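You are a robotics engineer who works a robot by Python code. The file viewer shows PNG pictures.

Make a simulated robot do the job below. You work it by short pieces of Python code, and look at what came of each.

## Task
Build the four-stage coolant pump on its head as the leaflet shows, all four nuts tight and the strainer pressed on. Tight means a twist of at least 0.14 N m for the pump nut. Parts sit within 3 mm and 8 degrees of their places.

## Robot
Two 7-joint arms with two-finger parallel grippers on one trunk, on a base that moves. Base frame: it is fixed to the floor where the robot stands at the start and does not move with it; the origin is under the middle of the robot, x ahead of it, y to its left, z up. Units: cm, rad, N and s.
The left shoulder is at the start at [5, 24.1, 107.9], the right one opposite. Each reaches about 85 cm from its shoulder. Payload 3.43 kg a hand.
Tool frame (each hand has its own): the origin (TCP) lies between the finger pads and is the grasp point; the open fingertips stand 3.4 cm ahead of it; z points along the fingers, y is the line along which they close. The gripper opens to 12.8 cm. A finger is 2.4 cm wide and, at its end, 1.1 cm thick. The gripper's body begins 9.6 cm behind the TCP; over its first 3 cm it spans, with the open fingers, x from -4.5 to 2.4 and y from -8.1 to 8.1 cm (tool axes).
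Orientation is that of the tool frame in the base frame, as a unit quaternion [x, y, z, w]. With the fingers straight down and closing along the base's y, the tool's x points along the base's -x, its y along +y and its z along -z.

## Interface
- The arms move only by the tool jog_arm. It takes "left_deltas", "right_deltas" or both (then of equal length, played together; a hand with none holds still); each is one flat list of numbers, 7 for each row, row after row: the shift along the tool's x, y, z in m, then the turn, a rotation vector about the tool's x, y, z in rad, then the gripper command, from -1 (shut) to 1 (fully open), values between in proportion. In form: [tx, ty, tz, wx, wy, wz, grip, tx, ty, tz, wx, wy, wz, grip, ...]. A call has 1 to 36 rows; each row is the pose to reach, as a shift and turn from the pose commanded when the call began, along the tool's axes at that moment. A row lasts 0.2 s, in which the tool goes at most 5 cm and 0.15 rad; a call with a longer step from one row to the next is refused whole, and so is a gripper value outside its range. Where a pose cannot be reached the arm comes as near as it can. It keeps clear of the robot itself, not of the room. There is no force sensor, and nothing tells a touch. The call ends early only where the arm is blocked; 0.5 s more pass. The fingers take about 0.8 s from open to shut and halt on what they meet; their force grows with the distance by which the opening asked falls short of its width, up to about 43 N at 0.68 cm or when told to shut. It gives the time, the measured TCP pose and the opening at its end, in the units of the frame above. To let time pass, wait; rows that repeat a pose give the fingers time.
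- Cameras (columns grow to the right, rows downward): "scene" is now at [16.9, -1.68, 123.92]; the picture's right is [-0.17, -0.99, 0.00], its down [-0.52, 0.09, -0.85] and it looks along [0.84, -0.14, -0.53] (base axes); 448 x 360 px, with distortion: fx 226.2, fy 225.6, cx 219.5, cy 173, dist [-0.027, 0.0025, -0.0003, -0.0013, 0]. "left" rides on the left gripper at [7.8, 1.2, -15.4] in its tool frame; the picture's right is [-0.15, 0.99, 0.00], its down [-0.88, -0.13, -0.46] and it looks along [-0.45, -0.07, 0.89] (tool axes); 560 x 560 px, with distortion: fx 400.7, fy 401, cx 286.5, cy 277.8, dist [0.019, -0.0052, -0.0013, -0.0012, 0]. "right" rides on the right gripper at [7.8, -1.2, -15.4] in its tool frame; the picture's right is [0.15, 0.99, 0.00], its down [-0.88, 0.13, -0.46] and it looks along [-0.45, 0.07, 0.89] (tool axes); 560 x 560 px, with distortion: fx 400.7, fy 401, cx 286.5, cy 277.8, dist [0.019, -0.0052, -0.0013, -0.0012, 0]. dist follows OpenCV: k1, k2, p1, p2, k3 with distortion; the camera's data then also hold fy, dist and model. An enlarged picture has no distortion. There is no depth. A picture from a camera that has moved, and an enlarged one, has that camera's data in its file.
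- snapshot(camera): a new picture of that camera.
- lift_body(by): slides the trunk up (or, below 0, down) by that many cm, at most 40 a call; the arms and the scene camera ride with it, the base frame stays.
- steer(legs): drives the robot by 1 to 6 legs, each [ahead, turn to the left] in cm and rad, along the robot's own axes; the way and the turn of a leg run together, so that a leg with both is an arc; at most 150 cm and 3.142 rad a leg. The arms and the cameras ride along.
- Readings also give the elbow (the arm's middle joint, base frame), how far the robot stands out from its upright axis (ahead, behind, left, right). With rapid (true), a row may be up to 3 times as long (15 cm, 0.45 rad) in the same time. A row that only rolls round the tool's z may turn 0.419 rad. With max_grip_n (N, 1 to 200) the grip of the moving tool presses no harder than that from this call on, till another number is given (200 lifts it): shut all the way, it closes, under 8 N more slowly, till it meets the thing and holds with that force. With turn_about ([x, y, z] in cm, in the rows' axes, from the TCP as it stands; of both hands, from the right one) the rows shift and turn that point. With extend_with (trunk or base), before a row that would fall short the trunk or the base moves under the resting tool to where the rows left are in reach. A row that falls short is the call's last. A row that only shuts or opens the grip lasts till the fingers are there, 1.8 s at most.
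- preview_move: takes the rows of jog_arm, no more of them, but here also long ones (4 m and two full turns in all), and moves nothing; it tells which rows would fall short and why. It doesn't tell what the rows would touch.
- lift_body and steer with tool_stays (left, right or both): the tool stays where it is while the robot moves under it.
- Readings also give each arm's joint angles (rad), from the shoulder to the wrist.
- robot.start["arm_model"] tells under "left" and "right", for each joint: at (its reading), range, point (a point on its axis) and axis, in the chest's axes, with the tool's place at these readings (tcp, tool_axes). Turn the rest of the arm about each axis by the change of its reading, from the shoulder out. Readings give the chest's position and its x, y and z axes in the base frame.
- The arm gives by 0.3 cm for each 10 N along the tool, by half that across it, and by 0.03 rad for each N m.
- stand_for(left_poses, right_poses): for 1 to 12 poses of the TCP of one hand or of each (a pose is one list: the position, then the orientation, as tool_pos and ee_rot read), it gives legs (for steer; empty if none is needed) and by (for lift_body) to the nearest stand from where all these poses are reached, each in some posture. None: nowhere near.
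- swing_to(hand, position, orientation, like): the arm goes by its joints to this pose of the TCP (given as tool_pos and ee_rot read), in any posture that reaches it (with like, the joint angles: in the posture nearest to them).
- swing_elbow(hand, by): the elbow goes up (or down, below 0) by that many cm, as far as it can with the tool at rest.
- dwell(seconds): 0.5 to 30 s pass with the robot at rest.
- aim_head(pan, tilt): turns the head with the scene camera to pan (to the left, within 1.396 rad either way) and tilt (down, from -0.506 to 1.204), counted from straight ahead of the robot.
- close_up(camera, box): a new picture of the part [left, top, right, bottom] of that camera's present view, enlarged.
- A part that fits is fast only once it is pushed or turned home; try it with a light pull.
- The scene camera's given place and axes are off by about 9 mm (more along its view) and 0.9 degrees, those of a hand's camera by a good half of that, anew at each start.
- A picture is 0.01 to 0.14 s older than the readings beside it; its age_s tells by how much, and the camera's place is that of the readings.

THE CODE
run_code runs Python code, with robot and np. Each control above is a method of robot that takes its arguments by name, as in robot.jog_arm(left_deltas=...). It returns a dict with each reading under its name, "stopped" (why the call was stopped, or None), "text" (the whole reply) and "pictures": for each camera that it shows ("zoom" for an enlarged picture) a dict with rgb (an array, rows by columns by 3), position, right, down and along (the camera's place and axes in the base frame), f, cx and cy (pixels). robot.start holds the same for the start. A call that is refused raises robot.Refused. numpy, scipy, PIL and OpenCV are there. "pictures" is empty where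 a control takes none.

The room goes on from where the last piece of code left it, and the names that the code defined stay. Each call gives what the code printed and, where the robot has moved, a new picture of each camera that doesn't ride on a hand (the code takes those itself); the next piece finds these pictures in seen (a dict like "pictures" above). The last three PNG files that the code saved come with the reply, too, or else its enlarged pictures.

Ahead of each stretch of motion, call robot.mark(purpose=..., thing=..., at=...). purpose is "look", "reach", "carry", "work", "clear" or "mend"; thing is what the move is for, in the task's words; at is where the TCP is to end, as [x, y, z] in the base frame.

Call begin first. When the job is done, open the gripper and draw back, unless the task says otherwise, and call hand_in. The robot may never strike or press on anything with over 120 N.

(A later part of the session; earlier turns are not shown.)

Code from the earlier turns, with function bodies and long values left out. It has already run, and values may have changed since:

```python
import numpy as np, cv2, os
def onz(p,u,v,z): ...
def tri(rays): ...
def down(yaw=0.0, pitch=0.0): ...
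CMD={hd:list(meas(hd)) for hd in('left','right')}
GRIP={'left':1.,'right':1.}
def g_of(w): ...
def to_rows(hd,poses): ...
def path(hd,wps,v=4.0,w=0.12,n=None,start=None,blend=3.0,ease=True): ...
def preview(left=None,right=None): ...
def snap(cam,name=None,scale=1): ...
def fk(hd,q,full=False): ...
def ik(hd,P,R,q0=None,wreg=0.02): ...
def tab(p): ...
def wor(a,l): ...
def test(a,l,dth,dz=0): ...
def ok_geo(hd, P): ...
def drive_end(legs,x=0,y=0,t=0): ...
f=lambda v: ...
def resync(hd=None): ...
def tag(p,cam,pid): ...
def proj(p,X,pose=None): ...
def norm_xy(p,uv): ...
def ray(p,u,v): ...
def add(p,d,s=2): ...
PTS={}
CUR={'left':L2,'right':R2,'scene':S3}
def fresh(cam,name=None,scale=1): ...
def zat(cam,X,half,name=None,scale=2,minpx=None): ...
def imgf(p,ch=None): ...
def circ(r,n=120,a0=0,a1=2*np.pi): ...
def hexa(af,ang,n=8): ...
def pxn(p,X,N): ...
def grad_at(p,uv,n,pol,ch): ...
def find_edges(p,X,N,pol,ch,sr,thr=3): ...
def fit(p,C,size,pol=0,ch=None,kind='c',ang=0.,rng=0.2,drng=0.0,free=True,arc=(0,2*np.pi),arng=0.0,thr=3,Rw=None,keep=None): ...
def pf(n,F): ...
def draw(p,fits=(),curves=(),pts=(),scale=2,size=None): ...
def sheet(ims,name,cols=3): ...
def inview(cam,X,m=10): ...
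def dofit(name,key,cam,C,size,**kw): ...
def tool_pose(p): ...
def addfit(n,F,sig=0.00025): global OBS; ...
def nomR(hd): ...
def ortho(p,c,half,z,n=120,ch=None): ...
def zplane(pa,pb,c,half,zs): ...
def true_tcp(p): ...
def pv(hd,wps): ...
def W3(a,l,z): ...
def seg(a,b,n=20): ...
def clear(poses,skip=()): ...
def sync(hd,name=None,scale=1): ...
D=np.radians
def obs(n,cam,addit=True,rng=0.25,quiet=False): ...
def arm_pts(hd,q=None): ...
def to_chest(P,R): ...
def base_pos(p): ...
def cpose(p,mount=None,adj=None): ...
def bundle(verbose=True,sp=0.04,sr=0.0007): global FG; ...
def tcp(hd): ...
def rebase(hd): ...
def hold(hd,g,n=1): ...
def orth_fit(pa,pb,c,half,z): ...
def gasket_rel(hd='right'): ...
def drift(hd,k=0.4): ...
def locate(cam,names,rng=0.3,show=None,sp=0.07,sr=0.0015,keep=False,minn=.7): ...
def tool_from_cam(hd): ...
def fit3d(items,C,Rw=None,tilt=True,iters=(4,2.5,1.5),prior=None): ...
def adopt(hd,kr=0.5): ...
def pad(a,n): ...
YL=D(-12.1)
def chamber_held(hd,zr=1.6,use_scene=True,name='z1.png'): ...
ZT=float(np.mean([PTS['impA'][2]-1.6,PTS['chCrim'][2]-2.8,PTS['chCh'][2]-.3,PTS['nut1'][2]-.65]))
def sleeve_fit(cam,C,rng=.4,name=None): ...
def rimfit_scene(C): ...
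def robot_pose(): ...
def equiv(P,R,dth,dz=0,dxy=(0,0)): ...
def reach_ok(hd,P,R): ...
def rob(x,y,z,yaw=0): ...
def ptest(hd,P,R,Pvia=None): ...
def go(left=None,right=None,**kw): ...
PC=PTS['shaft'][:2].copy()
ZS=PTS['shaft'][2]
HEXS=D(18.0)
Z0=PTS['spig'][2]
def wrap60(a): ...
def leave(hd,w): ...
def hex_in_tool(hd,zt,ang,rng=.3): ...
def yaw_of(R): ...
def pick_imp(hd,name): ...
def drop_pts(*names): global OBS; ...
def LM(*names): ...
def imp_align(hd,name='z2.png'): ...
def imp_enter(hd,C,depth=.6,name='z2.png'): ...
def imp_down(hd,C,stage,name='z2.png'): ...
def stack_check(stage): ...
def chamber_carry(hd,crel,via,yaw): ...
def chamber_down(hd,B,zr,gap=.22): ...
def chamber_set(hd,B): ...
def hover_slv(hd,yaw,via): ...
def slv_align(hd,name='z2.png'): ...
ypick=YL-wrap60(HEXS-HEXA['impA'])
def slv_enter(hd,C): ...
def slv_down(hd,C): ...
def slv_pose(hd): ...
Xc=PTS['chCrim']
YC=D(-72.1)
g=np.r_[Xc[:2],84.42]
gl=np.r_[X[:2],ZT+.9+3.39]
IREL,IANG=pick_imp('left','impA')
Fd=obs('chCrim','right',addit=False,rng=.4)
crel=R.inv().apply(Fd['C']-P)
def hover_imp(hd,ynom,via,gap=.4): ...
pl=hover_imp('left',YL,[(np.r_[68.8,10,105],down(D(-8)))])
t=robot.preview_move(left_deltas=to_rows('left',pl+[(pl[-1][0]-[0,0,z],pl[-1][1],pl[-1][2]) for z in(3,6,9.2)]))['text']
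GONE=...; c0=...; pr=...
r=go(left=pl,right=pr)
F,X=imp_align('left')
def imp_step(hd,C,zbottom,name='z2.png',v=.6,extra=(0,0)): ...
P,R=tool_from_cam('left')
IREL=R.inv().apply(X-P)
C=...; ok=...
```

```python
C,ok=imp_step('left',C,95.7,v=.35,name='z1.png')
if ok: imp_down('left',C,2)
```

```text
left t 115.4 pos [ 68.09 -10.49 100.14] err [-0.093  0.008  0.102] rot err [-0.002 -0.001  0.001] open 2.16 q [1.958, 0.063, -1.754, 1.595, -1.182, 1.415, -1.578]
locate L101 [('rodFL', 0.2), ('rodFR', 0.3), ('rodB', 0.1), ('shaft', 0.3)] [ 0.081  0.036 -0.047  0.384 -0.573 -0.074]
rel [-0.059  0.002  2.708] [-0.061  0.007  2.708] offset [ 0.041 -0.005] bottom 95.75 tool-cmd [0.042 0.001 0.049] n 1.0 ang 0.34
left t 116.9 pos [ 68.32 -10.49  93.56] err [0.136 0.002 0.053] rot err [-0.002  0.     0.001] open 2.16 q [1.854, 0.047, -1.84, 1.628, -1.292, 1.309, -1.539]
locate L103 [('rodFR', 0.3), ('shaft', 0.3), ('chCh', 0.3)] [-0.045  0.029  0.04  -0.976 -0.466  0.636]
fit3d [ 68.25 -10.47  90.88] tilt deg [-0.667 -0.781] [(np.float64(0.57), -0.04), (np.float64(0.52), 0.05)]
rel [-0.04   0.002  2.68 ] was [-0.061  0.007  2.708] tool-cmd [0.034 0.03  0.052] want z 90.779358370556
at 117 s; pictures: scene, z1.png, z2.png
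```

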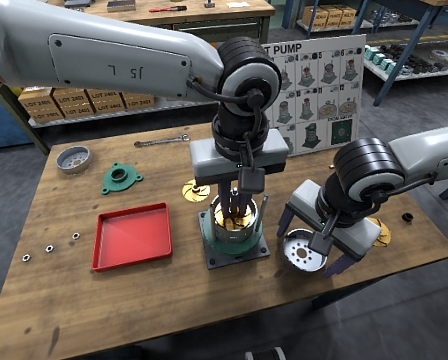

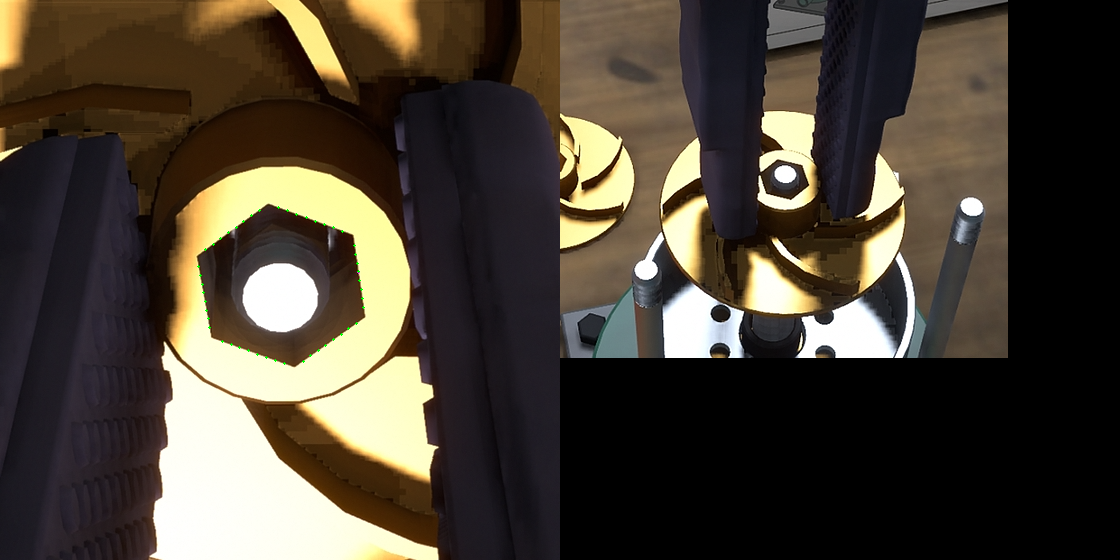

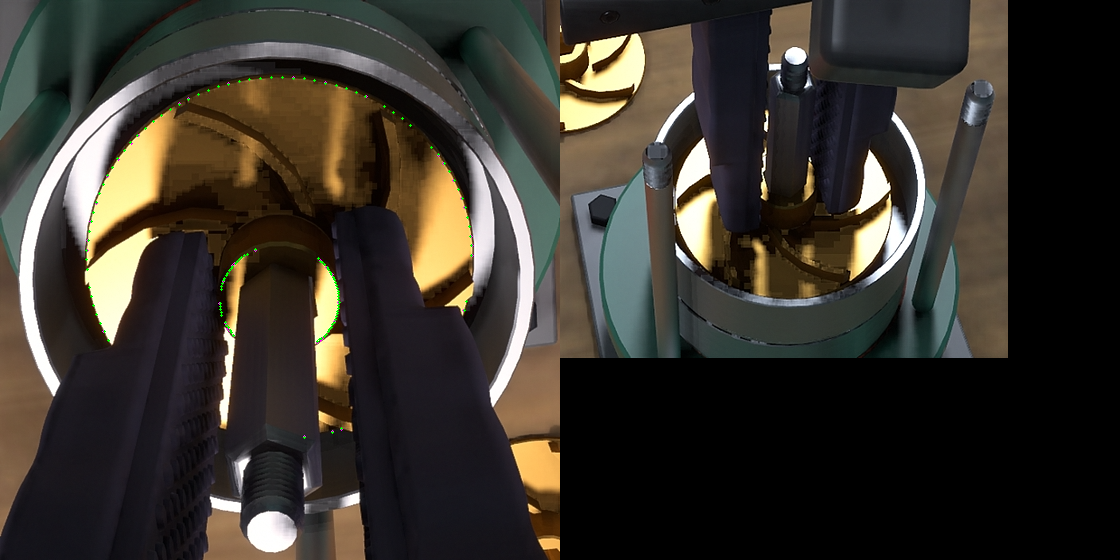

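```python
adopt('left'); p0,st=leave('left',3.2); c0=st[0]; X=PTS['impC']; ypick=D(-42); g=np.r_[X[:2],ZT+.9+3.39]
pl=p0+path('left',[(np.r_[c0[:2],103.4],None,g_of(3.2)),(np.r_[X[:2],103.4],down(ypick),g_of(3.6)),(g,)],v=3.6,blend=2.2,start=st)
c0,R_=CMD['right']; t0=c0+R_.apply([0,crel[1],0]); pr=hold('right',GRIP['right'],len(pl)-4)+[(t0,R_,g_of(8.76))]*4
print(len(pl),clear(pl))
robot.mark(purpose='reach',thing='impeller',at=[float(x) for x in g])
r=go(left=pl,right=pr)
for c in CUR: fresh(c)
print(drift('left'),drift('right')); GONE|={'chCrim','chCh'}
locate('scene',LM('rodFL','rodFR','shaft','impD','nut3','nut2','nut1','nut4'))
ims=stack_check(2)
F=obs('impC','left',addit=False,rng=.4); P,R=tool_from_cam('left'); print(R.inv().apply(F['C']-P))
sheet([draw(F['p'],[F],scale=1),ims[0]],'z1.png')
```

```text
16 {'board': (7.27, 'upper', 15), 'rods': (1.55, 'fing-', 0), 'hood': (39.84, 'upper', 13)}
left t 120.7 pos [83.04 -7.55 84.23] err [ 0.151 -0.102 -0.075] rot err [ 0.006 -0.007 -0.003] open 3.63 q [1.573, 0.122, -1.871, 1.196, -1.464, 1.299, -2.513]
right t 120.7 pos [ 57.86 -22.34  84.39] err [ 0.133 -0.204 -0.025] rot err [ 0.003 -0.002  0.004] open 8.97 q [1.81, 0.855, -2.166, 2.285, -1.726, 1.154, -0.78]
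(array([ 0.156, -0.045, -0.134]), array([ 0.007, -0.006, -0.004])) (array([ 0.145, -0.136,  0.01 ]), array([ 0.003, -0.002,  0.004]))
locate S107 [('rodFL', 0.3), ('rodFR', 0.1), ('shaft', 0.4), ('nut3', 0.3), ('nut2', 0.2), ('nut1', 0.4), ('nut4', 0.2)] [ 0.006 -0.004 -0.016 -0.093  0.083  0.134]
want 90.779358370556
fit3d [ 68.303 -10.547  90.79 ] tilt deg [-0.  0.] [(np.float64(0.84), -0.0)]
fit3d [ 68.266 -10.472  90.869] tilt deg [-0. -0.] [(np.float64(0.71), -0.07), (np.float64(0.55), -0.03)]
hub       S107 [ 68.222 -10.446  90.779] size 1.035 ang 0.0 n 0.7 rms 0.39
hub top z if on the axis 90.71150660923392
impC      L105 [82.875 -7.452 81.659] size 1.259 ang 48.1 n 1.0 rms 0.08
[ 0.157 -0.098  2.523]
at 121 s; pictures: scene, z1.png
```

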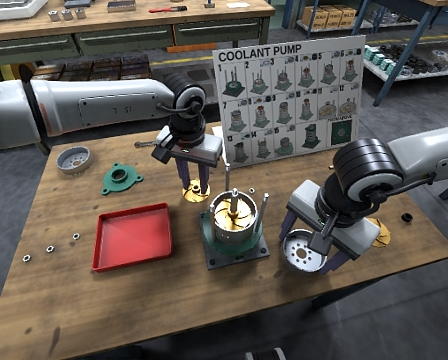

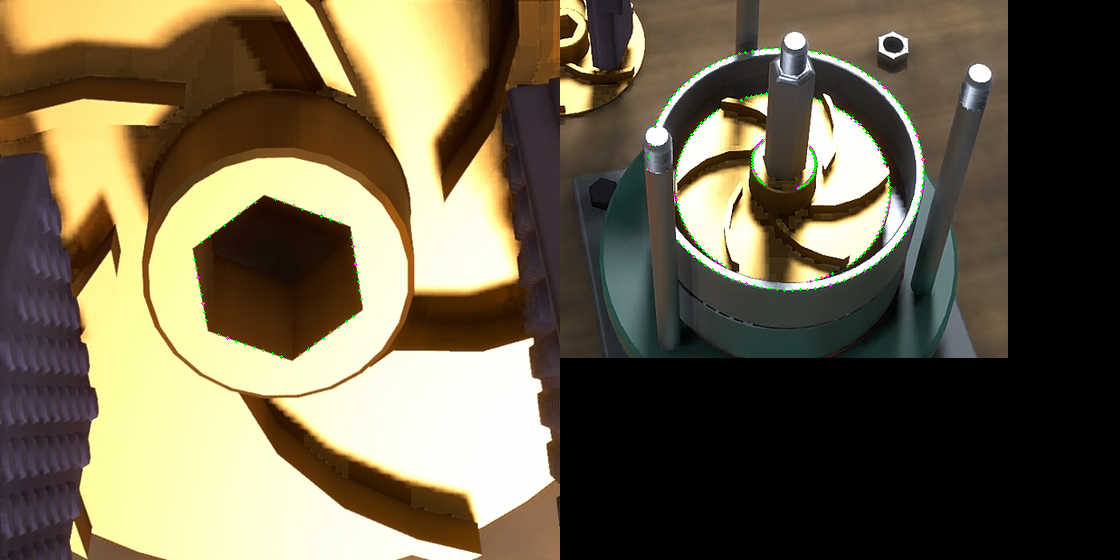

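```python
STAGE=3
def chamber_lift(hd,zr,via,yaw):
    zh=98.33+.55+zr+2.8; t=CMD[hd][0]
    robot.mark(purpose='carry',thing='chamber',at=[float(PC[0]),float(PC[1]),float(Z0+2.8*STAGE+zr)])
    pp=path(hd,via+[(np.r_[PC,zh+1.8],down(yaw)),(np.r_[PC,zh],)],v=3.6,w=.14,blend=3.0); print(len(pp),clear(pp))
    t=robot.preview_move(**{hd+'_deltas':to_rows(hd,pp+[(np.r_[PC,Z0+2.8*STAGE+zr],down(yaw),GRIP[hd])])})['text']; assert t.startswith('every'),t
    go(**{hd:pp}); fresh(hd); fresh('scene'); print(drift(hd))
    locate(hd,LM('rodFL','rodFR','rodB','nut4','impD'),minn=.6)
    locate('scene',LM('rodFL','rodFR','impD','nut3','nut2','nut1','nut4'))
    return chamber_held(hd,zr)
c0=CMD['right'][0]
C,B=chamber_lift('right',1.6,[(np.r_[c0[:2],104.8],down(D(-45)))],YL)
```

```text
13 {'board': (20.38, 'fing+', 0), 'rods': (2.1, 'fing-', 12), 'hood': (44.97, 'body', 12)}
right t 123.7 pos [ 68.14 -10.43 103.29] err [-0.096  0.069  0.01 ] rot err [-0.002  0.    -0.001] open 8.97 q [2.033, 0.398, -1.752, 1.845, -1.161, 1.47, -1.848]
(array([-0.036,  0.075,  0.042]), array([-0.002, -0.   , -0.002]))
locate R108 [('rodFL', 0.1)] [ 0.025 -0.031  0.001 -0.285 -0.235 -0.142]
locate S109 [('impD', 0.1), ('nut3', 0.5), ('nut2', 0.1), ('nut1', 0.5)] [-0.001 -0.019 -0.003  0.014 -0.009  0.196]
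fit3d [ 68.127 -10.474 101.729] tilt deg [-0.262  0.104] [(np.float64(0.98), 0.06), (np.float64(0.99), 0.17), (np.float64(0.89), -0.04)]
rim offset [-0.109  0.025] bottom [-0.114  0.012] 98.93 in tool [ 0.087 -0.027  1.589] tool tilt [-0.002 -0.001 -0.001] tool-cmd [-0.005  0.007  0.022]
at 124 s; pictures: scene, z1.png
```

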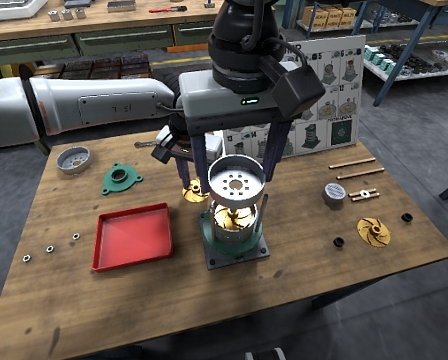

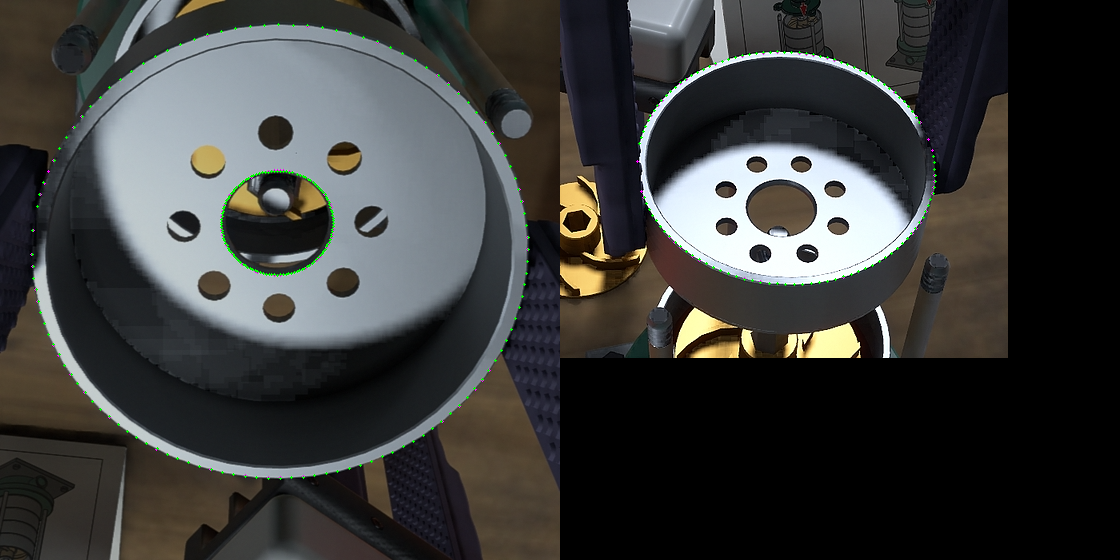

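```python
SC_LM=['rodFL','rodFR','impD','nut3','nut2','nut1','nut4']
def chamber_down(hd,B,zr,gap=.22):
    c0,R_=CMD[hd]; d=np.r_[PC-B[:2],0]; t=c0+d+[0,0,Z0+2.8*(STAGE-1)+.02+gap-B[2]]
    pp=path(hd,[(c0+d-[0,0,min(.6,(c0[2]-t[2])/2)],),(t,)],v=2.0,blend=.3); go(**{hd:pp}); fresh(hd); fresh('scene')
    locate(hd,LM('rodFL','rodFR','shaft','nut4'),minn=.6); locate('scene',LM(*SC_LM))
    return chamber_held(hd,zr)
def chamber_set(hd,B):
    c0,R_=CMD[hd]; d=np.r_[PC-B[:2],0]; t=c0+d+[0,0,Z0+2.8*(STAGE-1)+.0-B[2]]
    go(**{hd:[(c0+d-[0,0,.05],R_,GRIP[hd]),(t,R_,GRIP[hd]),(t,R_,g_of(9.15)),(t,R_,g_of(9.15)),(t,R_,g_of(10.0))]}); fresh(hd); fresh('scene')
    locate(hd,LM('rodFL','rodFR','shaft','nut4'),minn=.6); locate('scene',LM(*SC_LM))
    return chamber_held(hd,tool_from_cam(hd)[0][2]-Z0-2.8*STAGE)
C,B=chamber_down('right',B,1.59)
if np.linalg.norm(B[:2]-PC)<.15: C,B=chamber_set('right',B)
```

```text
right t 125.2 pos [ 68.32 -10.57  95.5 ] err [-0.016 -0.089  0.113] rot err [-0.001 -0.002 -0.003] open 8.97 q [1.915, 0.387, -1.859, 1.901, -1.316, 1.33, -1.798]
locate R110 [('rodFL', 0.5), ('rodFR', 0.2), ('shaft', 0.6)] [ 0.018 -0.004 -0.08  -0.466 -0.24   0.642]
locate S111 [('rodFL', 0.4), ('impD', 0.2), ('nut3', 0.2), ('nut2', 0.3), ('nut1', 0.3)] [-0.024  0.018 -0.007 -0.332 -0.172 -0.099]
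fit3d [ 68.186 -10.557  93.79 ] tilt deg [-0.18   0.034] [(np.float64(0.97), 0.05), (np.float64(0.75), 0.18), (np.float64(0.87), -0.09)]
rim offset [-0.05  -0.058] bottom [-0.052 -0.067] 90.99 in tool [ 0.085 -0.025  1.604] tool tilt [-0.    -0.    -0.002] tool-cmd [-0.062 -0.068  0.007]
right t 126.4 pos [ 68.37 -10.45  95.15] err [-0.018 -0.036 -0.026] rot err [ 0.001  0.    -0.003] open 9.98 q [1.908, 0.386, -1.862, 1.895, -1.321, 1.325, -1.798]
locate R112 [('rodFL', 0.1), ('rodFR', 0.4), ('shaft', 0.5), ('nut4', 0.4)] [-0.01  -0.011 -0.03  -0.154 -1.809 -0.133]
locate S113 [('impD', 0.0), ('nut3', 0.3), ('nut2', 0.3), ('nut1', 0.1)] [-0.005 -0.003 -0.001 -0.018  0.119  0.202]
fit3d [ 68.298 -10.493  93.609] tilt deg [0.083 0.264] [(np.float64(0.97), 0.14), (np.float64(0.79), 0.07), (np.float64(0.92), -0.24)]
rim offset [0.061 0.006] bottom [0.048 0.01 ] 90.81 in tool [ 0.087 -0.041  1.466] tool tilt [ 0.001 -0.001 -0.002] tool-cmd [ 0.002 -0.058 -0.102]
at 126 s; pictures: scene, z1.png
```

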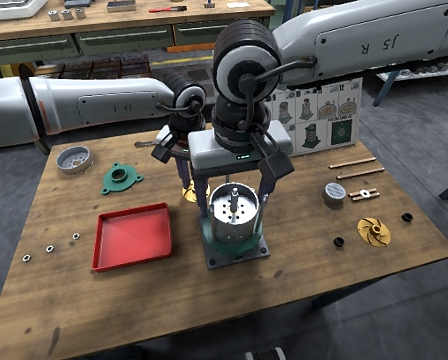

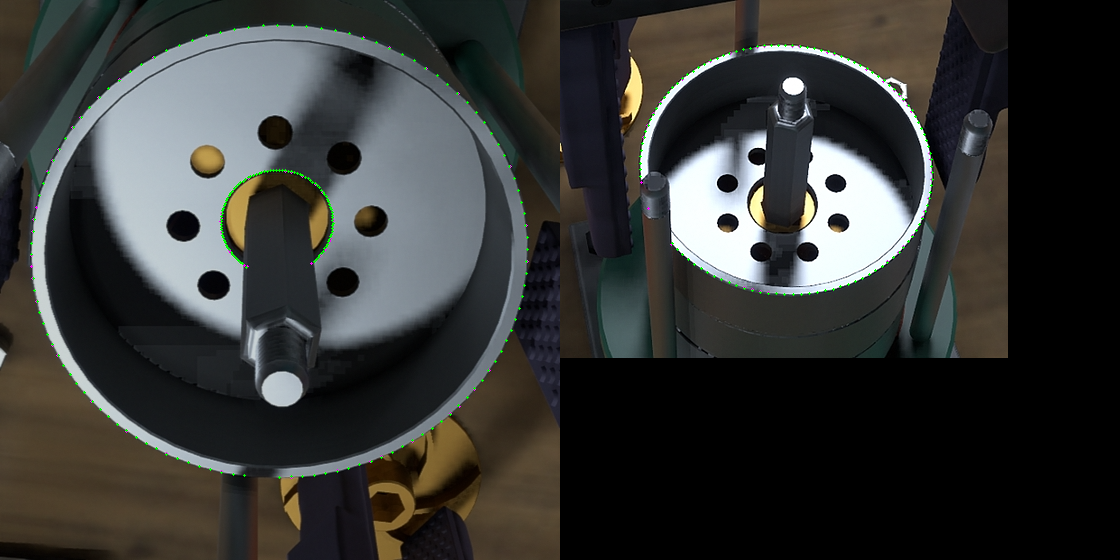

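```python
def to_sleeve(hd,X,yaw,via=()):
    c0=CMD[hd][0]; g=np.r_[X[:2],ZT+.48+3.39]; mid=(c0[:2]*.45+X[:2]*.55)
    return path(hd,[(np.r_[c0[:2],103.4],None,GRIP[hd])]+list(via)+[(np.r_[mid,103],down(yaw),g_of(6)),(np.r_[X[:2],93],None,g_of(3.6)),(g,)],v=3.6,blend=2.2),g
def pick_slv(hd,X):
    fresh(hd); drift(hd); P,R=tool_from_cam(hd); F,G_=sleeve_fit(hd,np.r_[X[:2],ZT+1.2],rng=.5); rel=R.inv().apply((F['C']+G_['C'])/2-P); print('in tool',rel)
    assert min(F['n'],G_['n'])>.5 and abs(rel[1])<.6
    c0,R_=CMD[hd]; t=c0+R_.apply([rel[0],rel[1],0]); go(**{hd:[(t,R_,g_of(2.8))]+[(t,R_,g_of(1.8))]*3}); fresh(hd); drift(hd)
    P,R=tool_from_cam(hd); F,G_=sleeve_fit(hd,np.r_[P[:2],ZT+1.2],rng=.3,name='z1.png'); rel=R.inv().apply((F['C']+G_['C'])/2-P); print('held',rel); return rel
adopt('right'); locate('scene',LM(*SC_LM)); F=rimfit_scene(np.r_[PTS['slvB'][:2],ZT+1.2]); pf('slvB',F); X=F['C']
Fd=rimfit_scene(np.r_[onz(CUR['scene'],407,216,81.2)[:2],ZT+1.2]); pf('slvD',Fd); PTS['slvD']=Fd['C']
pr,g=to_sleeve('right',X,YL); print(len(pr),clear(pr))
robot.mark(purpose='reach',thing='sleeve',at=[float(x) for x in g])
r=go(right=pr); SREL=pick_slv('right',X)
```

```text
locate S113 [('rodFL', 1.3), ('rodFR', 0.8), ('impD', 0.1), ('nut3', 0.6), ('nut2', 0.2), ('nut1', 0.1)] [ 0.003  0.044 -0.002 -0.582  0.167 -0.036]
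slvB      S113 [ 56.203 -31.155  81.155] size 1.000 ang 0.0 n 1.0 rms 0.07
slvD      S113 [ 53.818 -50.608  81.155] size 1.000 ang 0.0 n 1.0 rms 0.14
15 {'board': (19.98, 'fing-', 0), 'rods': (1.38, 'fing+', 5), 'hood': (44.11, 'body', 0)}
right t 129.8 pos [ 56.35 -31.21  83.91] err [ 0.147 -0.055  0.025] rot err [ 0.     0.004 -0.003] open 3.56 q [1.784, 1.187, -2.133, 2.238, -1.737, 1.241, -2.176]
slv o     R114 [ 56.282 -31.161  81.215] size 0.940 ang 0.0 n 0.99 rms 0.33
slv i     R114 [ 56.282 -31.16   81.215] size 0.790 ang 0.0 n 1.0 rms 0.41
in tool [0.052 0.039 2.686]
right t 131.4 pos [ 56.16 -31.11  83.96] err [-0.052  0.014  0.07 ] rot err [ 0.001  0.    -0.003] open 1.97 q [1.785, 1.189, -2.131, 2.244, -1.737, 1.243, -2.173]
slv o     R115 [ 56.159 -31.115  81.215] size 0.940 ang 0.0 n 0.88 rms 0.47
slv i     R115 [ 56.161 -31.115  81.215] size 0.790 ang 0.0 n 0.94 rms 0.63
held [-0.04  -0.027  2.756]
at 131 s; pictures: scene, z1.png
```

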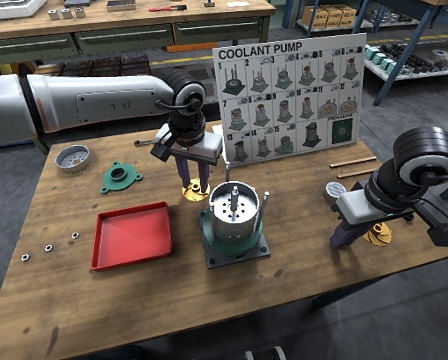

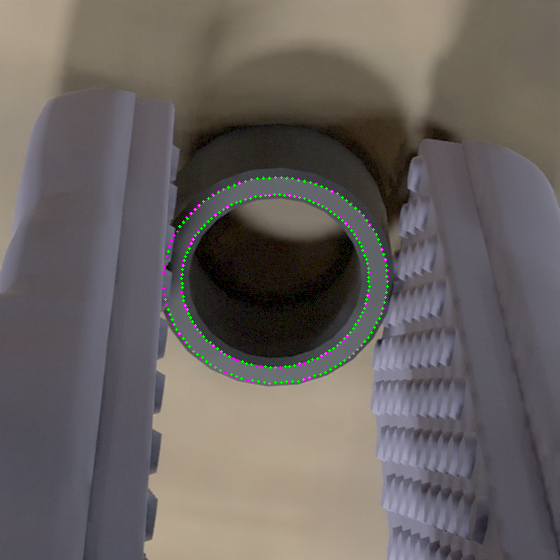

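```python
def hover_slv(hd,yaw,via):
    Rp=down(yaw); hv=np.r_[PC,ZS+.45]-Rp.apply(SREL+[0,0,1.2]); c0=CMD[hd][0]
    return path(hd,[(c0+[0,0,9],)]+via+[(np.r_[hv[:2],104.8],Rp),(hv,)],v=3.6,blend=1.8)
def slv_align(hd,name='z2.png'):
    global SREL
    locate(hd,LM('rodFL','rodFR','rodB','nut4','impD'),minn=.6); locate('scene',LM(*SC_LM))
    P,R=tool_from_cam(hd); F,G_=sleeve_fit(hd,P+R.apply(SREL),rng=.12); C=(F['C']+G_['C'])/2 if min(F['n'],G_['n'])>.5 else P+R.apply(SREL)
    zs=zat('scene',C,1.5); o,_=cpose(zs); v=(o[:2]-PC)/np.linalg.norm(o[:2]-PC)
    Fs=fit(zs,C-[0,0,.06],1.0,pol=1,rng=.12,thr=1.5,free=False,keep=lambda X:X[:,:2]@v<-.35); pf('scene far rim',Fs)
    X,e=tri([ray(F['p'],*proj(F['p'],C)[0]),ray(zs,*proj(zs,Fs['C']+[0,0,.06])[0])])
    print('offset',C[:2]-PC,'stereo',X[:2]-PC,X[2]-C[2],e,'in tool',R.inv().apply(C-P),SREL)
    if Fs['n']>.6 and abs(X[2]-C[2])<.2: C=(C+X)/2
    SREL=R.inv().apply(C-P)
    sheet([(np.sqrt(draw(F['p'],[F,G_],scale=1)/255.)*255).astype(np.uint8),draw(zs,[Fs],curves=[circ(1.0,40)[0]+C-[0,0,1.14]],scale=1)],name); return C
def slv_step(hd,C,zbottom,v=.6,name='z1.png'):
    adopt(hd); c0,R_=CMD[hd]; d=np.r_[PC-C[:2],0]; t=c0+d+[0,0,zbottom-(C[2]-1.2)]; s=(c0+d+[0,0,-min(.25,(c0[2]-t[2])/3)],R_,GRIP[hd])
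    go(**{hd:[s]+path(hd,[(t,)],v=v,start=s,ease=False)},minclear=0); fresh(hd); fresh('scene')
    locate(hd,LM('rodFL','rodFR','rodB','shaft','nut4'),minn=.6); P,R=tool_from_cam(hd); C=P+R.apply(SREL)
    Cc,tl,im=slv_pose(hd); print('offset',C[:2]-PC,'bottom',round(C[2]-1.2,2),'seen-tool',Cc-C,'tool-cmd',P-CMD[hd][0]); sheet([im,draw(zat('scene',C,1.5),scale=1)],name)
    return C,np.linalg.norm(tl)<.07 and np.linalg.norm((Cc-C)[:2])<.06 and abs(P[2]-CMD[hd][0][2])<.2
robot.mark(purpose='carry',thing='sleeve',at=[float(PC[0]),float(PC[1]),94.8])
pr=hover_slv('right',YL,[(np.r_[60.5,-24,104.8],)]); print(len(pr),clear(pr))
r=go(right=pr); fresh('right'); fresh('scene'); print(drift('right'))
C=slv_align('right'); C,ok=slv_step('right',C,96.65)
```

```text
14 {'board': (21.66, 'fing-', 13), 'rods': (1.33, 'fing-', 13), 'hood': (44.71, 'body', 13)}
right t 134.7 pos [ 68.14 -10.43 102.26] err [-0.063  0.034  0.17 ] rot err [-0.002 -0.002 -0.001] open 1.97 q [2.028, 0.398, -1.773, 1.857, -1.171, 1.443, -1.843]
(array([-0.098,  0.043,  0.207]), array([-0.002, -0.001, -0.001]))
locate R116 [('rodFL', 0.3), ('rodFR', 0.3), ('rodB', 0.3), ('nut4', 0.4)] [ 0.078 -0.003 -0.029  1.477 -0.69  -0.453]
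locate S117 [('rodFL', 0.4), ('rodFR', 0.2), ('impD', 0.0), ('nut3', 0.4), ('nut2', 0.3), ('nut1', 0.1)] [-0.006  0.014 -0.006 -0.275  0.085  0.125]
slv o     R116 [ 68.241 -10.443  99.51 ] size 0.940 ang 0.0 n 0.78 rms 0.34
slv i     R116 [ 68.24  -10.445  99.51 ] size 0.790 ang 0.0 n 0.89 rms 0.45
scene far rim S117 [ 68.237 -10.458  99.45 ] size 1.000 ang 0.0 n 0.76 rms 0.30
offset [0.004 0.055] stereo [-0.012  0.053] 0.02688834150220032 [0.0, 0.0] in tool [-0.043 -0.026  2.756] [-0.04  -0.027  2.756]
right t 135.7 pos [ 68.23 -10.59 100.49] err [ 0.025 -0.129 -0.103] rot err [-0.001 -0.001 -0.   ] open 1.97 q [1.998, 0.398, -1.792, 1.874, -1.208, 1.414, -1.831]
locate R118 [('rodFL', 0.3), ('rodFR', 0.2), ('rodB', 0.3), ('shaft', 0.3), ('nut4', 0.3)] [-0.041  0.066 -0.058 -0.009 -0.353  0.372]
fit3d [ 68.24  -10.458  97.634] tilt deg [ 0.049 -0.441] [(np.float64(0.68), -0.14), (np.float64(0.85), 0.14), (np.float64(0.96), 0.08)]
offset [-0.043  0.04 ] bottom 96.53 seen-tool [ 0.046  0.001 -0.1  ] tool-cmd [-0.043  0.036 -0.116]
at 136 s; pictures: scene, z2.png, z1.png
```

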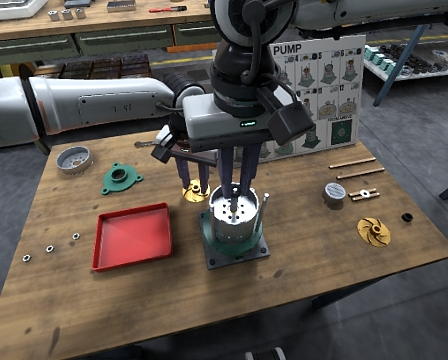

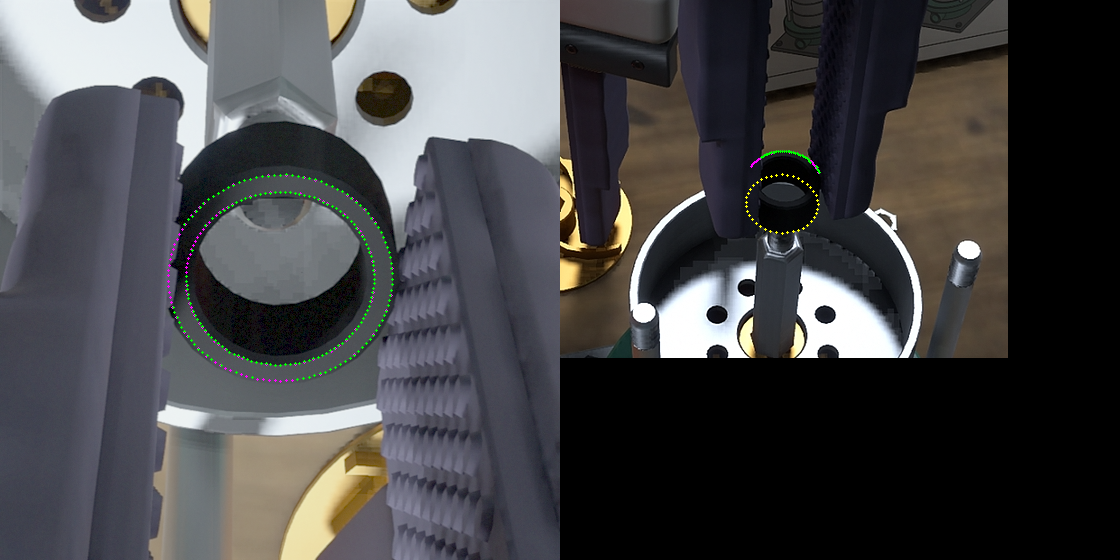

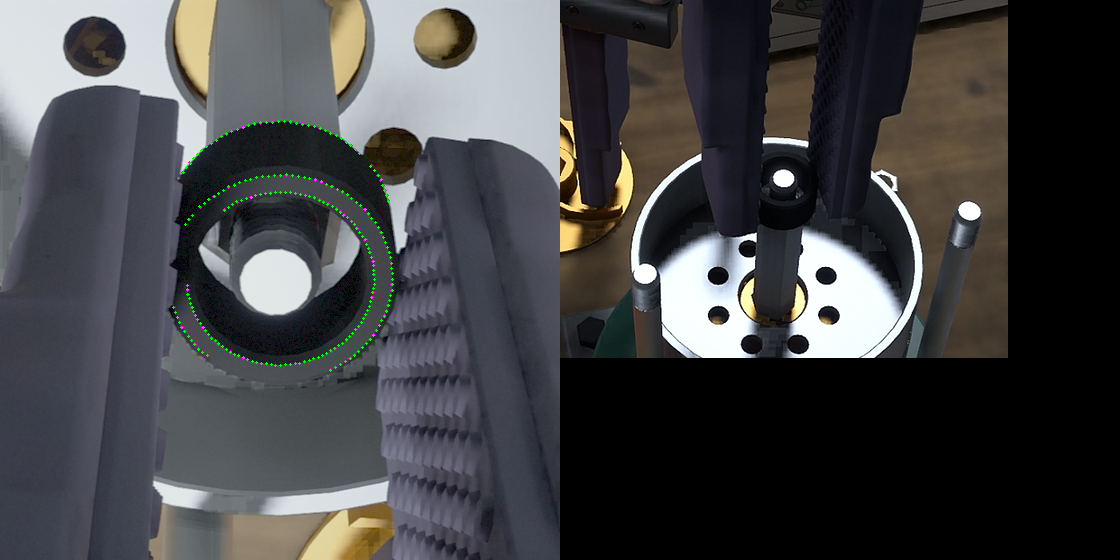

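```python
def slv_down(hd,C):
    adopt(hd); c0,R_=CMD[hd]; d=np.r_[(PC-C[:2])*.7,0]; t=c0+d+[0,0,Z0+2.8*(STAGE-1)-.08-(C[2]-1.2)]
    go(**{hd:path(hd,[(t+[0,0,.55],)],v=1.6)+[(t+[0,0,.25],R_,GRIP[hd]),(t,R_,GRIP[hd])]},minclear=0); fresh(hd); fresh('scene')
    locate(hd,LM('rodFL','rodFR','shaft','nut4'),minn=.7)
    P,R=tool_from_cam(hd); C=P+R.apply(SREL); print('top by tool',C,'want',Z0+2.8*(STAGE-1)+1.22,P-CMD[hd][0])
    z=zat(hd,C,1.5); zc=zat(hd,np.r_[PC,Z0+2.8*STAGE-1],5.1); Fr=fit(zc,np.r_[PC,Z0+2.8*STAGE+.02],4.475,pol=-1,rng=.3); pf('rim',Fr)
    return [(np.sqrt(draw(z,curves=[circ(.94,40)[0]+C],scale=1)/255.)*255).astype(np.uint8),draw(zc,[Fr],scale=1)]
C,ok=slv_step('right',C+[.015,0,0],95.3,v=.45)
if ok: sheet(slv_down('right',C),'z2.png')
```

```text
right t 136.8 pos [ 68.24 -10.63  99.07] err [ 0.05  -0.165 -0.173] rot err [-0.002 -0.001 -0.001] open 1.97 q [1.976, 0.398, -1.808, 1.883, -1.236, 1.393, -1.824]
locate R120 [('rodFL', 0.2), ('rodFR', 0.2), ('rodB', 0.3), ('shaft', 0.4), ('nut4', 0.6)] [ 0.021  0.052  0.066 -1.074 -0.81  -1.061]
fit3d [ 68.31  -10.561  96.336] tilt deg [0.238 0.316] [(np.float64(0.57), -0.09), (np.float64(0.63), 0.1), (np.float64(0.96), 0.04)]
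offset [ 0.021 -0.062] bottom 95.23 seen-tool [ 0.052  0.001 -0.099] tool-cmd [ 0.035 -0.062 -0.065]
right t 138.3 pos [ 68.22 -10.46  94.75] err [0.01  0.023 0.108] rot err [-0.002 -0.    -0.   ] open 1.97 q [1.918, 0.382, -1.88, 1.901, -1.316, 1.309, -1.799]
locate R122 [('rodFL', 0.1), ('rodFR', 0.3), ('shaft', 0.4), ('nut4', 0.1)] [ 0.073 -0.029 -0.015  0.207 -0.659 -0.448]
top by tool [ 68.283 -10.5    92.031] want 91.999358370556 [0.042 0.02  0.132]
rim       R122 [ 68.306 -10.489  93.599] size 4.471 ang 0.0 n 0.73 rms 0.21
at 138 s; pictures: scene, z1.png, z2.png
```

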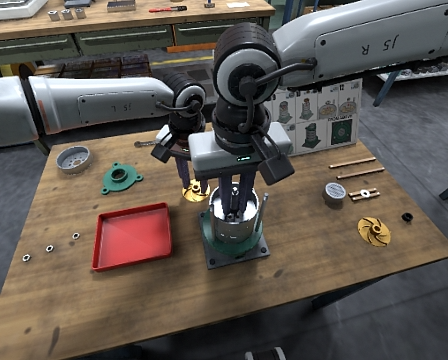

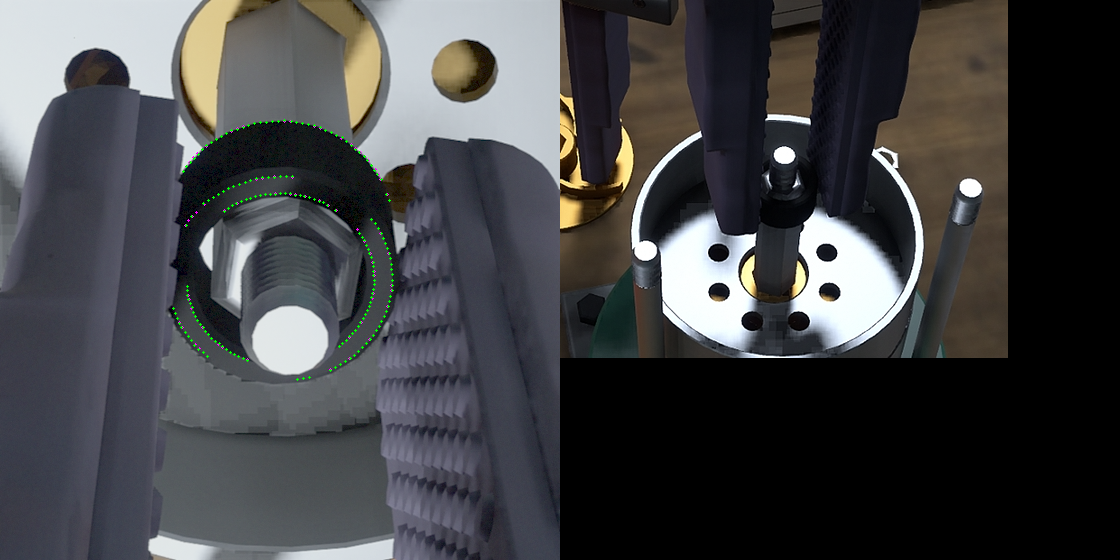

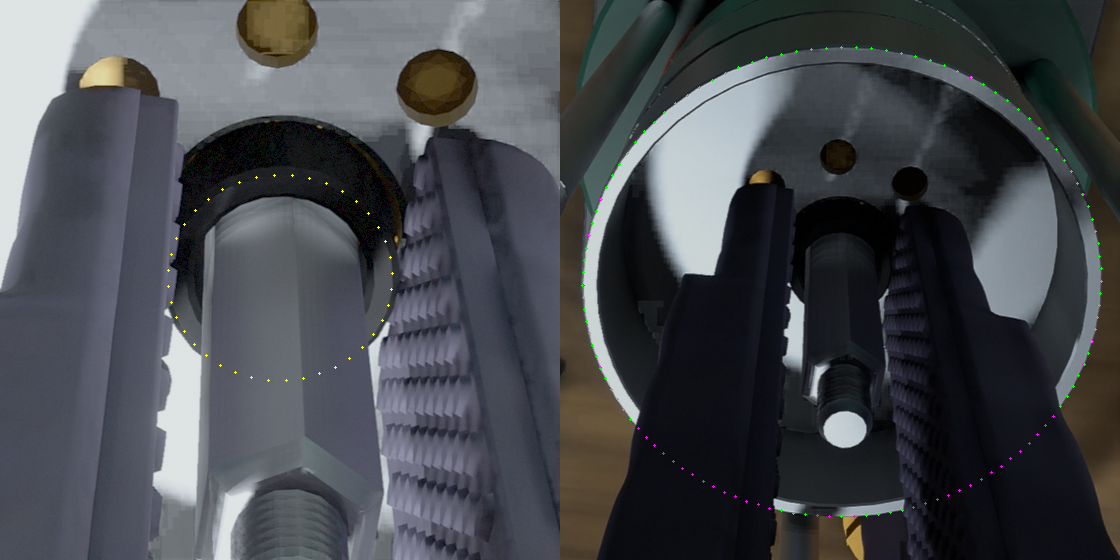

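```python
fresh('left'); robot.mark(purpose='reach',thing='impeller',at=[float(x) for x in CMD['left'][0]])
IREL,IANG=pick_imp('left','impC'); GONE.add('impC')
adopt('right'); p0,st=leave('right',3.0); c0=st[0]; X=PTS['slvD']; g=np.r_[X[:2],ZT+.48+3.39]
pr=p0+path('right',[(np.r_[c0[:2],103.2],None,g_of(3.0)),(np.r_[c0[:2]*.3+X[:2]*.7,101],down(D(-35)),g_of(3.6)),(np.r_[X[:2],92],None,None),(g,)],v=3.9,blend=2.5,start=st)
c0=CMD['left'][0]
pl=hold('left',GRIP['left'],3)+hover_imp('left',YL,[(np.r_[c0[0]-1.5,c0[1],105],down(D(-30)))]); print(len(pl),len(pr),clear(pl),clear(pr))
robot.mark(purpose='carry',thing='impeller',at=[float(PC[0]),float(PC[1]),96.2])
r=go(left=pl,right=pr); fresh('left'); fresh('scene'); print(drift('left'))
def imp_align(hd,name='z2.png'):
    global IREL
    locate(hd,LM('rodFL','rodFR','rodB','nut4','impD'),minn=.6); locate('scene',LM(*SC_LM))
    P,R=tool_from_cam(hd); F,rel,a=hex_in_tool(hd,IREL[2],HEXS); pf('hand',F); print('rel',rel,'was',IREL)
    zs=zat('scene',F['C'],1.5); Fs=fit(zs,F['C'],1.257,kind='h',pol=1,rng=.15,ang=F['ang'],thr=1.5); pf('scene',Fs)
    X,e=tri([ray(F['p'],*proj(F['p'],F['C'])[0]),ray(zs,*proj(zs,Fs['C'])[0])]); print('stereo',X,e,'offset hand',F['C'][:2]-PC,'stereo',X[:2]-PC,'angle',np.degrees(wrap60(F['ang']-HEXS)))
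    zd=zat(hd,F['C']-[0,0,1.4],4.1); Cd,tl,o=fit3d([(zd,3.56,-1.43,-1,None),(zd,1.035,0,-1,None)],F['C'],iters=(5,2.5,1.5))
    C=np.median([X,Cd,F['C']],axis=0); IREL=R.inv().apply(C-P)
    sheet([draw(F['p'],[F],scale=1),draw(zs,[Fs],scale=1)],name); return C,abs(wrap60(F['ang']-HEXS))<D(1.5)
C,ok=imp_align('left')
if ok and np.linalg.norm(C[:2]-PC)<.5: C,ok=imp_step('left',C,96.65,name='z1.png')
```

```text
left t 139.3 pos [82.72 -7.48 84.27] err [-0.072 -0.052  0.019] rot err [ 0.003 -0.004 -0.002] open 2.13 q [1.588, 0.124, -1.885, 1.211, -1.449, 1.29, -2.503]
held      L125 [82.74  -7.46  81.659] size 1.255 ang 48.2 n 1.0 rms 0.09
rel [-0.006  0.01   2.583] 90.2967995240846
15 20 {'board': (7.33, 'upper', 0), 'rods': (1.56, 'fing-', 14), 'hood': (39.8, 'upper', 5)} {'board': (19.55, 'fing-', 0), 'rods': (1.12, 'fing+', 6), 'hood': (44.04, 'body', 0)}
left t 144.2 pos [ 68.18 -10.5  102.4 ] err [-0.049  0.008  0.103] rot err [-0.004 -0.002 -0.004] open 2.13 q [1.988, 0.068, -1.716, 1.583, -1.157, 1.457, -1.593]
right t 144.2 pos [ 53.78 -50.69  83.99] err [-0.038 -0.082  0.105] rot err [-0.004  0.001  0.002] open 3.53 q [1.775, 1.497, -2.066, 1.81, -1.63, 1.283, -2.52]
(array([-0.088,  0.035,  0.088]), array([-0.003, -0.002, -0.005]))
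locate L126 [('rodFL', 0.1), ('rodFR', 0.1), ('rodB', 0.2)] [-0.039 -0.009  0.024 -0.172  0.056  0.079]
locate S127 [('rodFL', 0.3), ('rodFR', 0.2), ('impD', 0.1), ('nut3', 0.3), ('nut2', 0.2), ('nut1', 0.1)] [-0.01   0.002 -0.005 -0.155 -0.076  0.139]
hand      L126 [ 68.122 -10.487  99.829] size 1.257 ang 17.9 n 1.0 rms 0.12
rel [-0.007  0.011  2.583] was [-0.006  0.01   2.583]
scene     S127 [ 68.096 -10.457  99.829] size 1.253 ang 17.8 n 1.0 rms 0.07
stereo [ 68.174 -10.506  99.708] [0.0, 0.0] offset hand [-0.115  0.012] stereo [-0.063 -0.007] angle -0.12452187509356606
fit3d [ 68.164 -10.503  99.718] tilt deg [-0.889 -0.378] [(np.float64(0.68), -0.05), (np.float64(0.87), -0.01)]
left t 145.4 pos [ 68.16 -10.42 100.78] err [-0.021  0.065 -0.194] rot err [-0.001 -0.003  0.006] open 2.13 q [1.963, 0.066, -1.737, 1.597, -1.182, 1.431, -1.58]
locate L128 [('rodFL', 0.3), ('rodFR', 0.2), ('rodB', 0.2), ('shaft', 0.3)] [-0.02  -0.005  0.036 -0.204 -0.327  0.172]
rel [-0.056  0.003  2.694] [-0.051  0.004  2.694] offset [0.017 0.035] bottom 96.52 tool-cmd [ 0.015  0.039 -0.128] n 1.0 ang 0.17
at 145 s; pictures: scene, z2.png, z1.png
```

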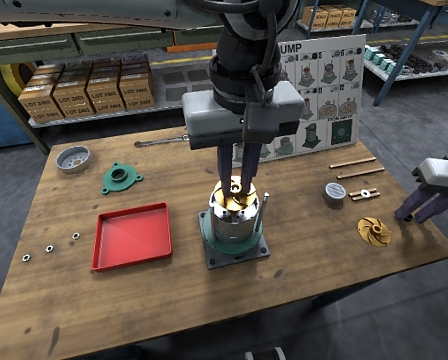

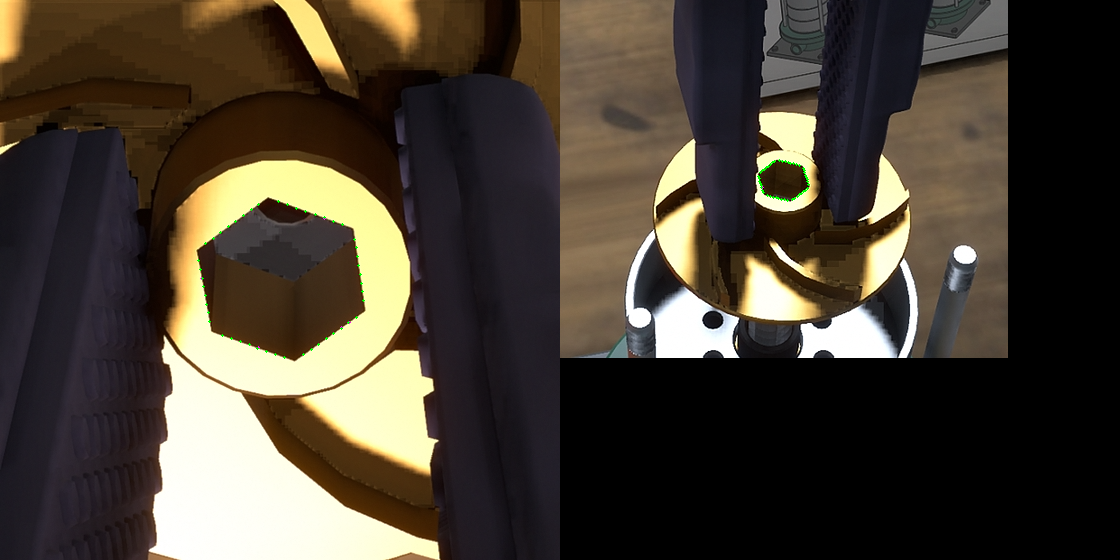

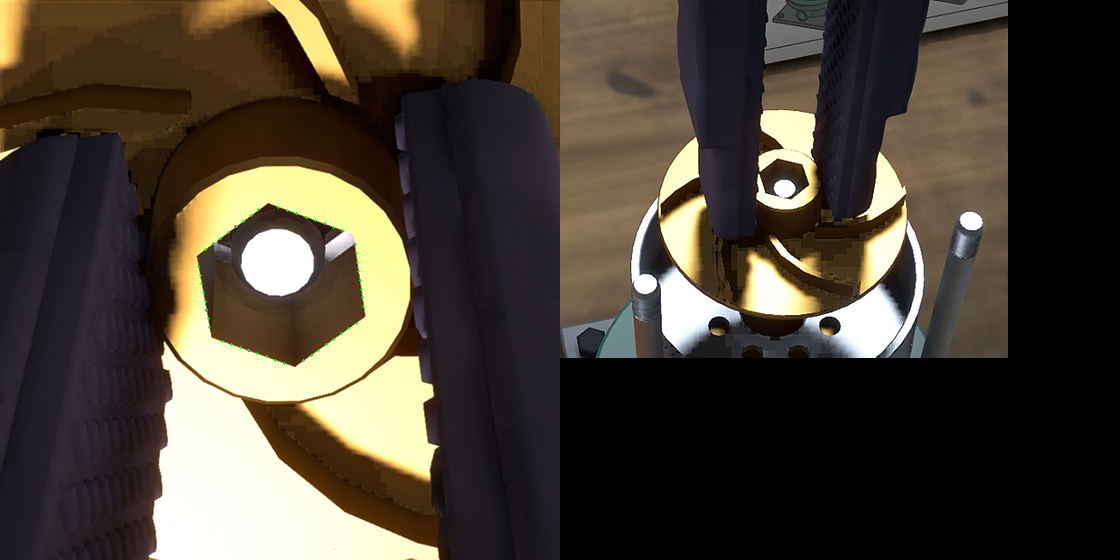

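```python
def imp_down(hd,C,stage,name='z2.png'):
    adopt(hd); c0,R_=CMD[hd]; d=np.r_[(PC-C[:2])*.7,0]; t=c0+d+[0,0,Z0+2.8*stage-.02-C[2]]
    go(**{hd:path(hd,[(t+[0,0,.3],)],v=1.6)+[(t,R_,GRIP[hd])]},minclear=0); fresh(hd); fresh('scene')
    locate(hd,LM('rodFL','rodFR','rodB','shaft','nut4'),minn=.75)
    P,R=tool_from_cam(hd); C=P+R.apply(IREL); zd=zat(hd,C-[0,0,1.],5.1); Cd,tl,o=fit3d([(zd,3.56,-1.43,-1,None),(zd,1.035,0,-1,None)],C,iters=(5,2.5,1.5))
    print('rel',R.inv().apply(Cd-P),'was',IREL,'tool-cmd',P-CMD[hd][0],'want z',Z0+2.8*stage)
    sheet([draw(zd,o,scale=1),draw(zat('scene',C,4),scale=1)],name)
C,ok=imp_step('left',C,95.7,v=.35,name='z1.png')
if ok: imp_down('left',C,3)
XB=PTS['chBrim']
def ptest1(hd,P,R):
    c0=CMD[hd][0]; t=robot.preview_move(**{hd+'_deltas':to_rows(hd,[(np.r_[c0[:2],104],CMD[hd][1],1),(np.r_[P[:2]-[8,0],97],R,1),(np.r_[P[:2],91],R,1),(P,R,1)])})['text']; return t[:200]
for dth in(-.1,-.2,-.25,-.3):
    for y in(-12,18):
        print(dth,y,ptest1('left',*equiv(np.r_[XB[:2],84.4],down(D(y)),dth)))
```

```text
left t 146.3 pos [ 68.24 -10.53 100.07] err [ 0.061 -0.048  0.046] rot err [0.    0.001 0.004] open 2.13 q [1.95, 0.063, -1.747, 1.595, -1.192, 1.421, -1.578]
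locate L130 [('rodFL', 0.2), ('rodFR', 0.2), ('rodB', 0.1), ('shaft', 0.2)] [0.013 0.026 0.005 0.133 0.006 0.377]
rel [-0.068  0.002  2.694] [-0.051  0.004  2.694] offset [ 0.086 -0.031] bottom 95.69 tool-cmd [ 0.077 -0.034 -0.009] n 0.69 ang -0.22
left t 147.6 pos [ 68.12 -10.51  96.46] err [-0.076 -0.015  0.206] rot err [ 0.001 -0.004 -0.   ] open 2.13 q [1.895, 0.054, -1.794, 1.621, -1.255, 1.361, -1.552]
locate L132 [('rodFL', 0.4), ('rodFR', 0.0), ('rodB', 0.1), ('shaft', 0.7)] [ 0.036 -0.004  0.032 -0.33  -0.428  0.65 ]
fit3d [ 68.255 -10.534  93.745] tilt deg [-0.08  1.39] [(np.float64(0.64), 0.01), (np.float64(0.59), -0.11)]
rel [-0.057  0.004  2.699] was [-0.051  0.004  2.694] tool-cmd [-0.004 -0.026  0.19 ] want z 93.57935837055601
-0.1 -12 left hand would fall short: row 3, 4 (row 3: joint 7 at its end (1 is at the shoulder); short by 2.2 cm and 0.0 rad; no clear posture reaches the last pose from here; it does with the base 10.0 cm ahe
-0.1 18 left hand would fall short: row 3, 4 (row 3: the arm is stretched; short by 1.3 cm and 0.0 rad; no clear posture reaches the last pose from here; it does with the base 10.0 cm ahead and 0.0 to the lef
-0.2 -12 every row is in reach
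-0.2 18 every row is in reach
-0.25 -12 every row is in reach
-0.25 18 every row is in reach
-0.3 -12 every row is in reach
-0.3 18 every row is in reach
at 148 s; pictures: scene, z1.png, z2.png
```

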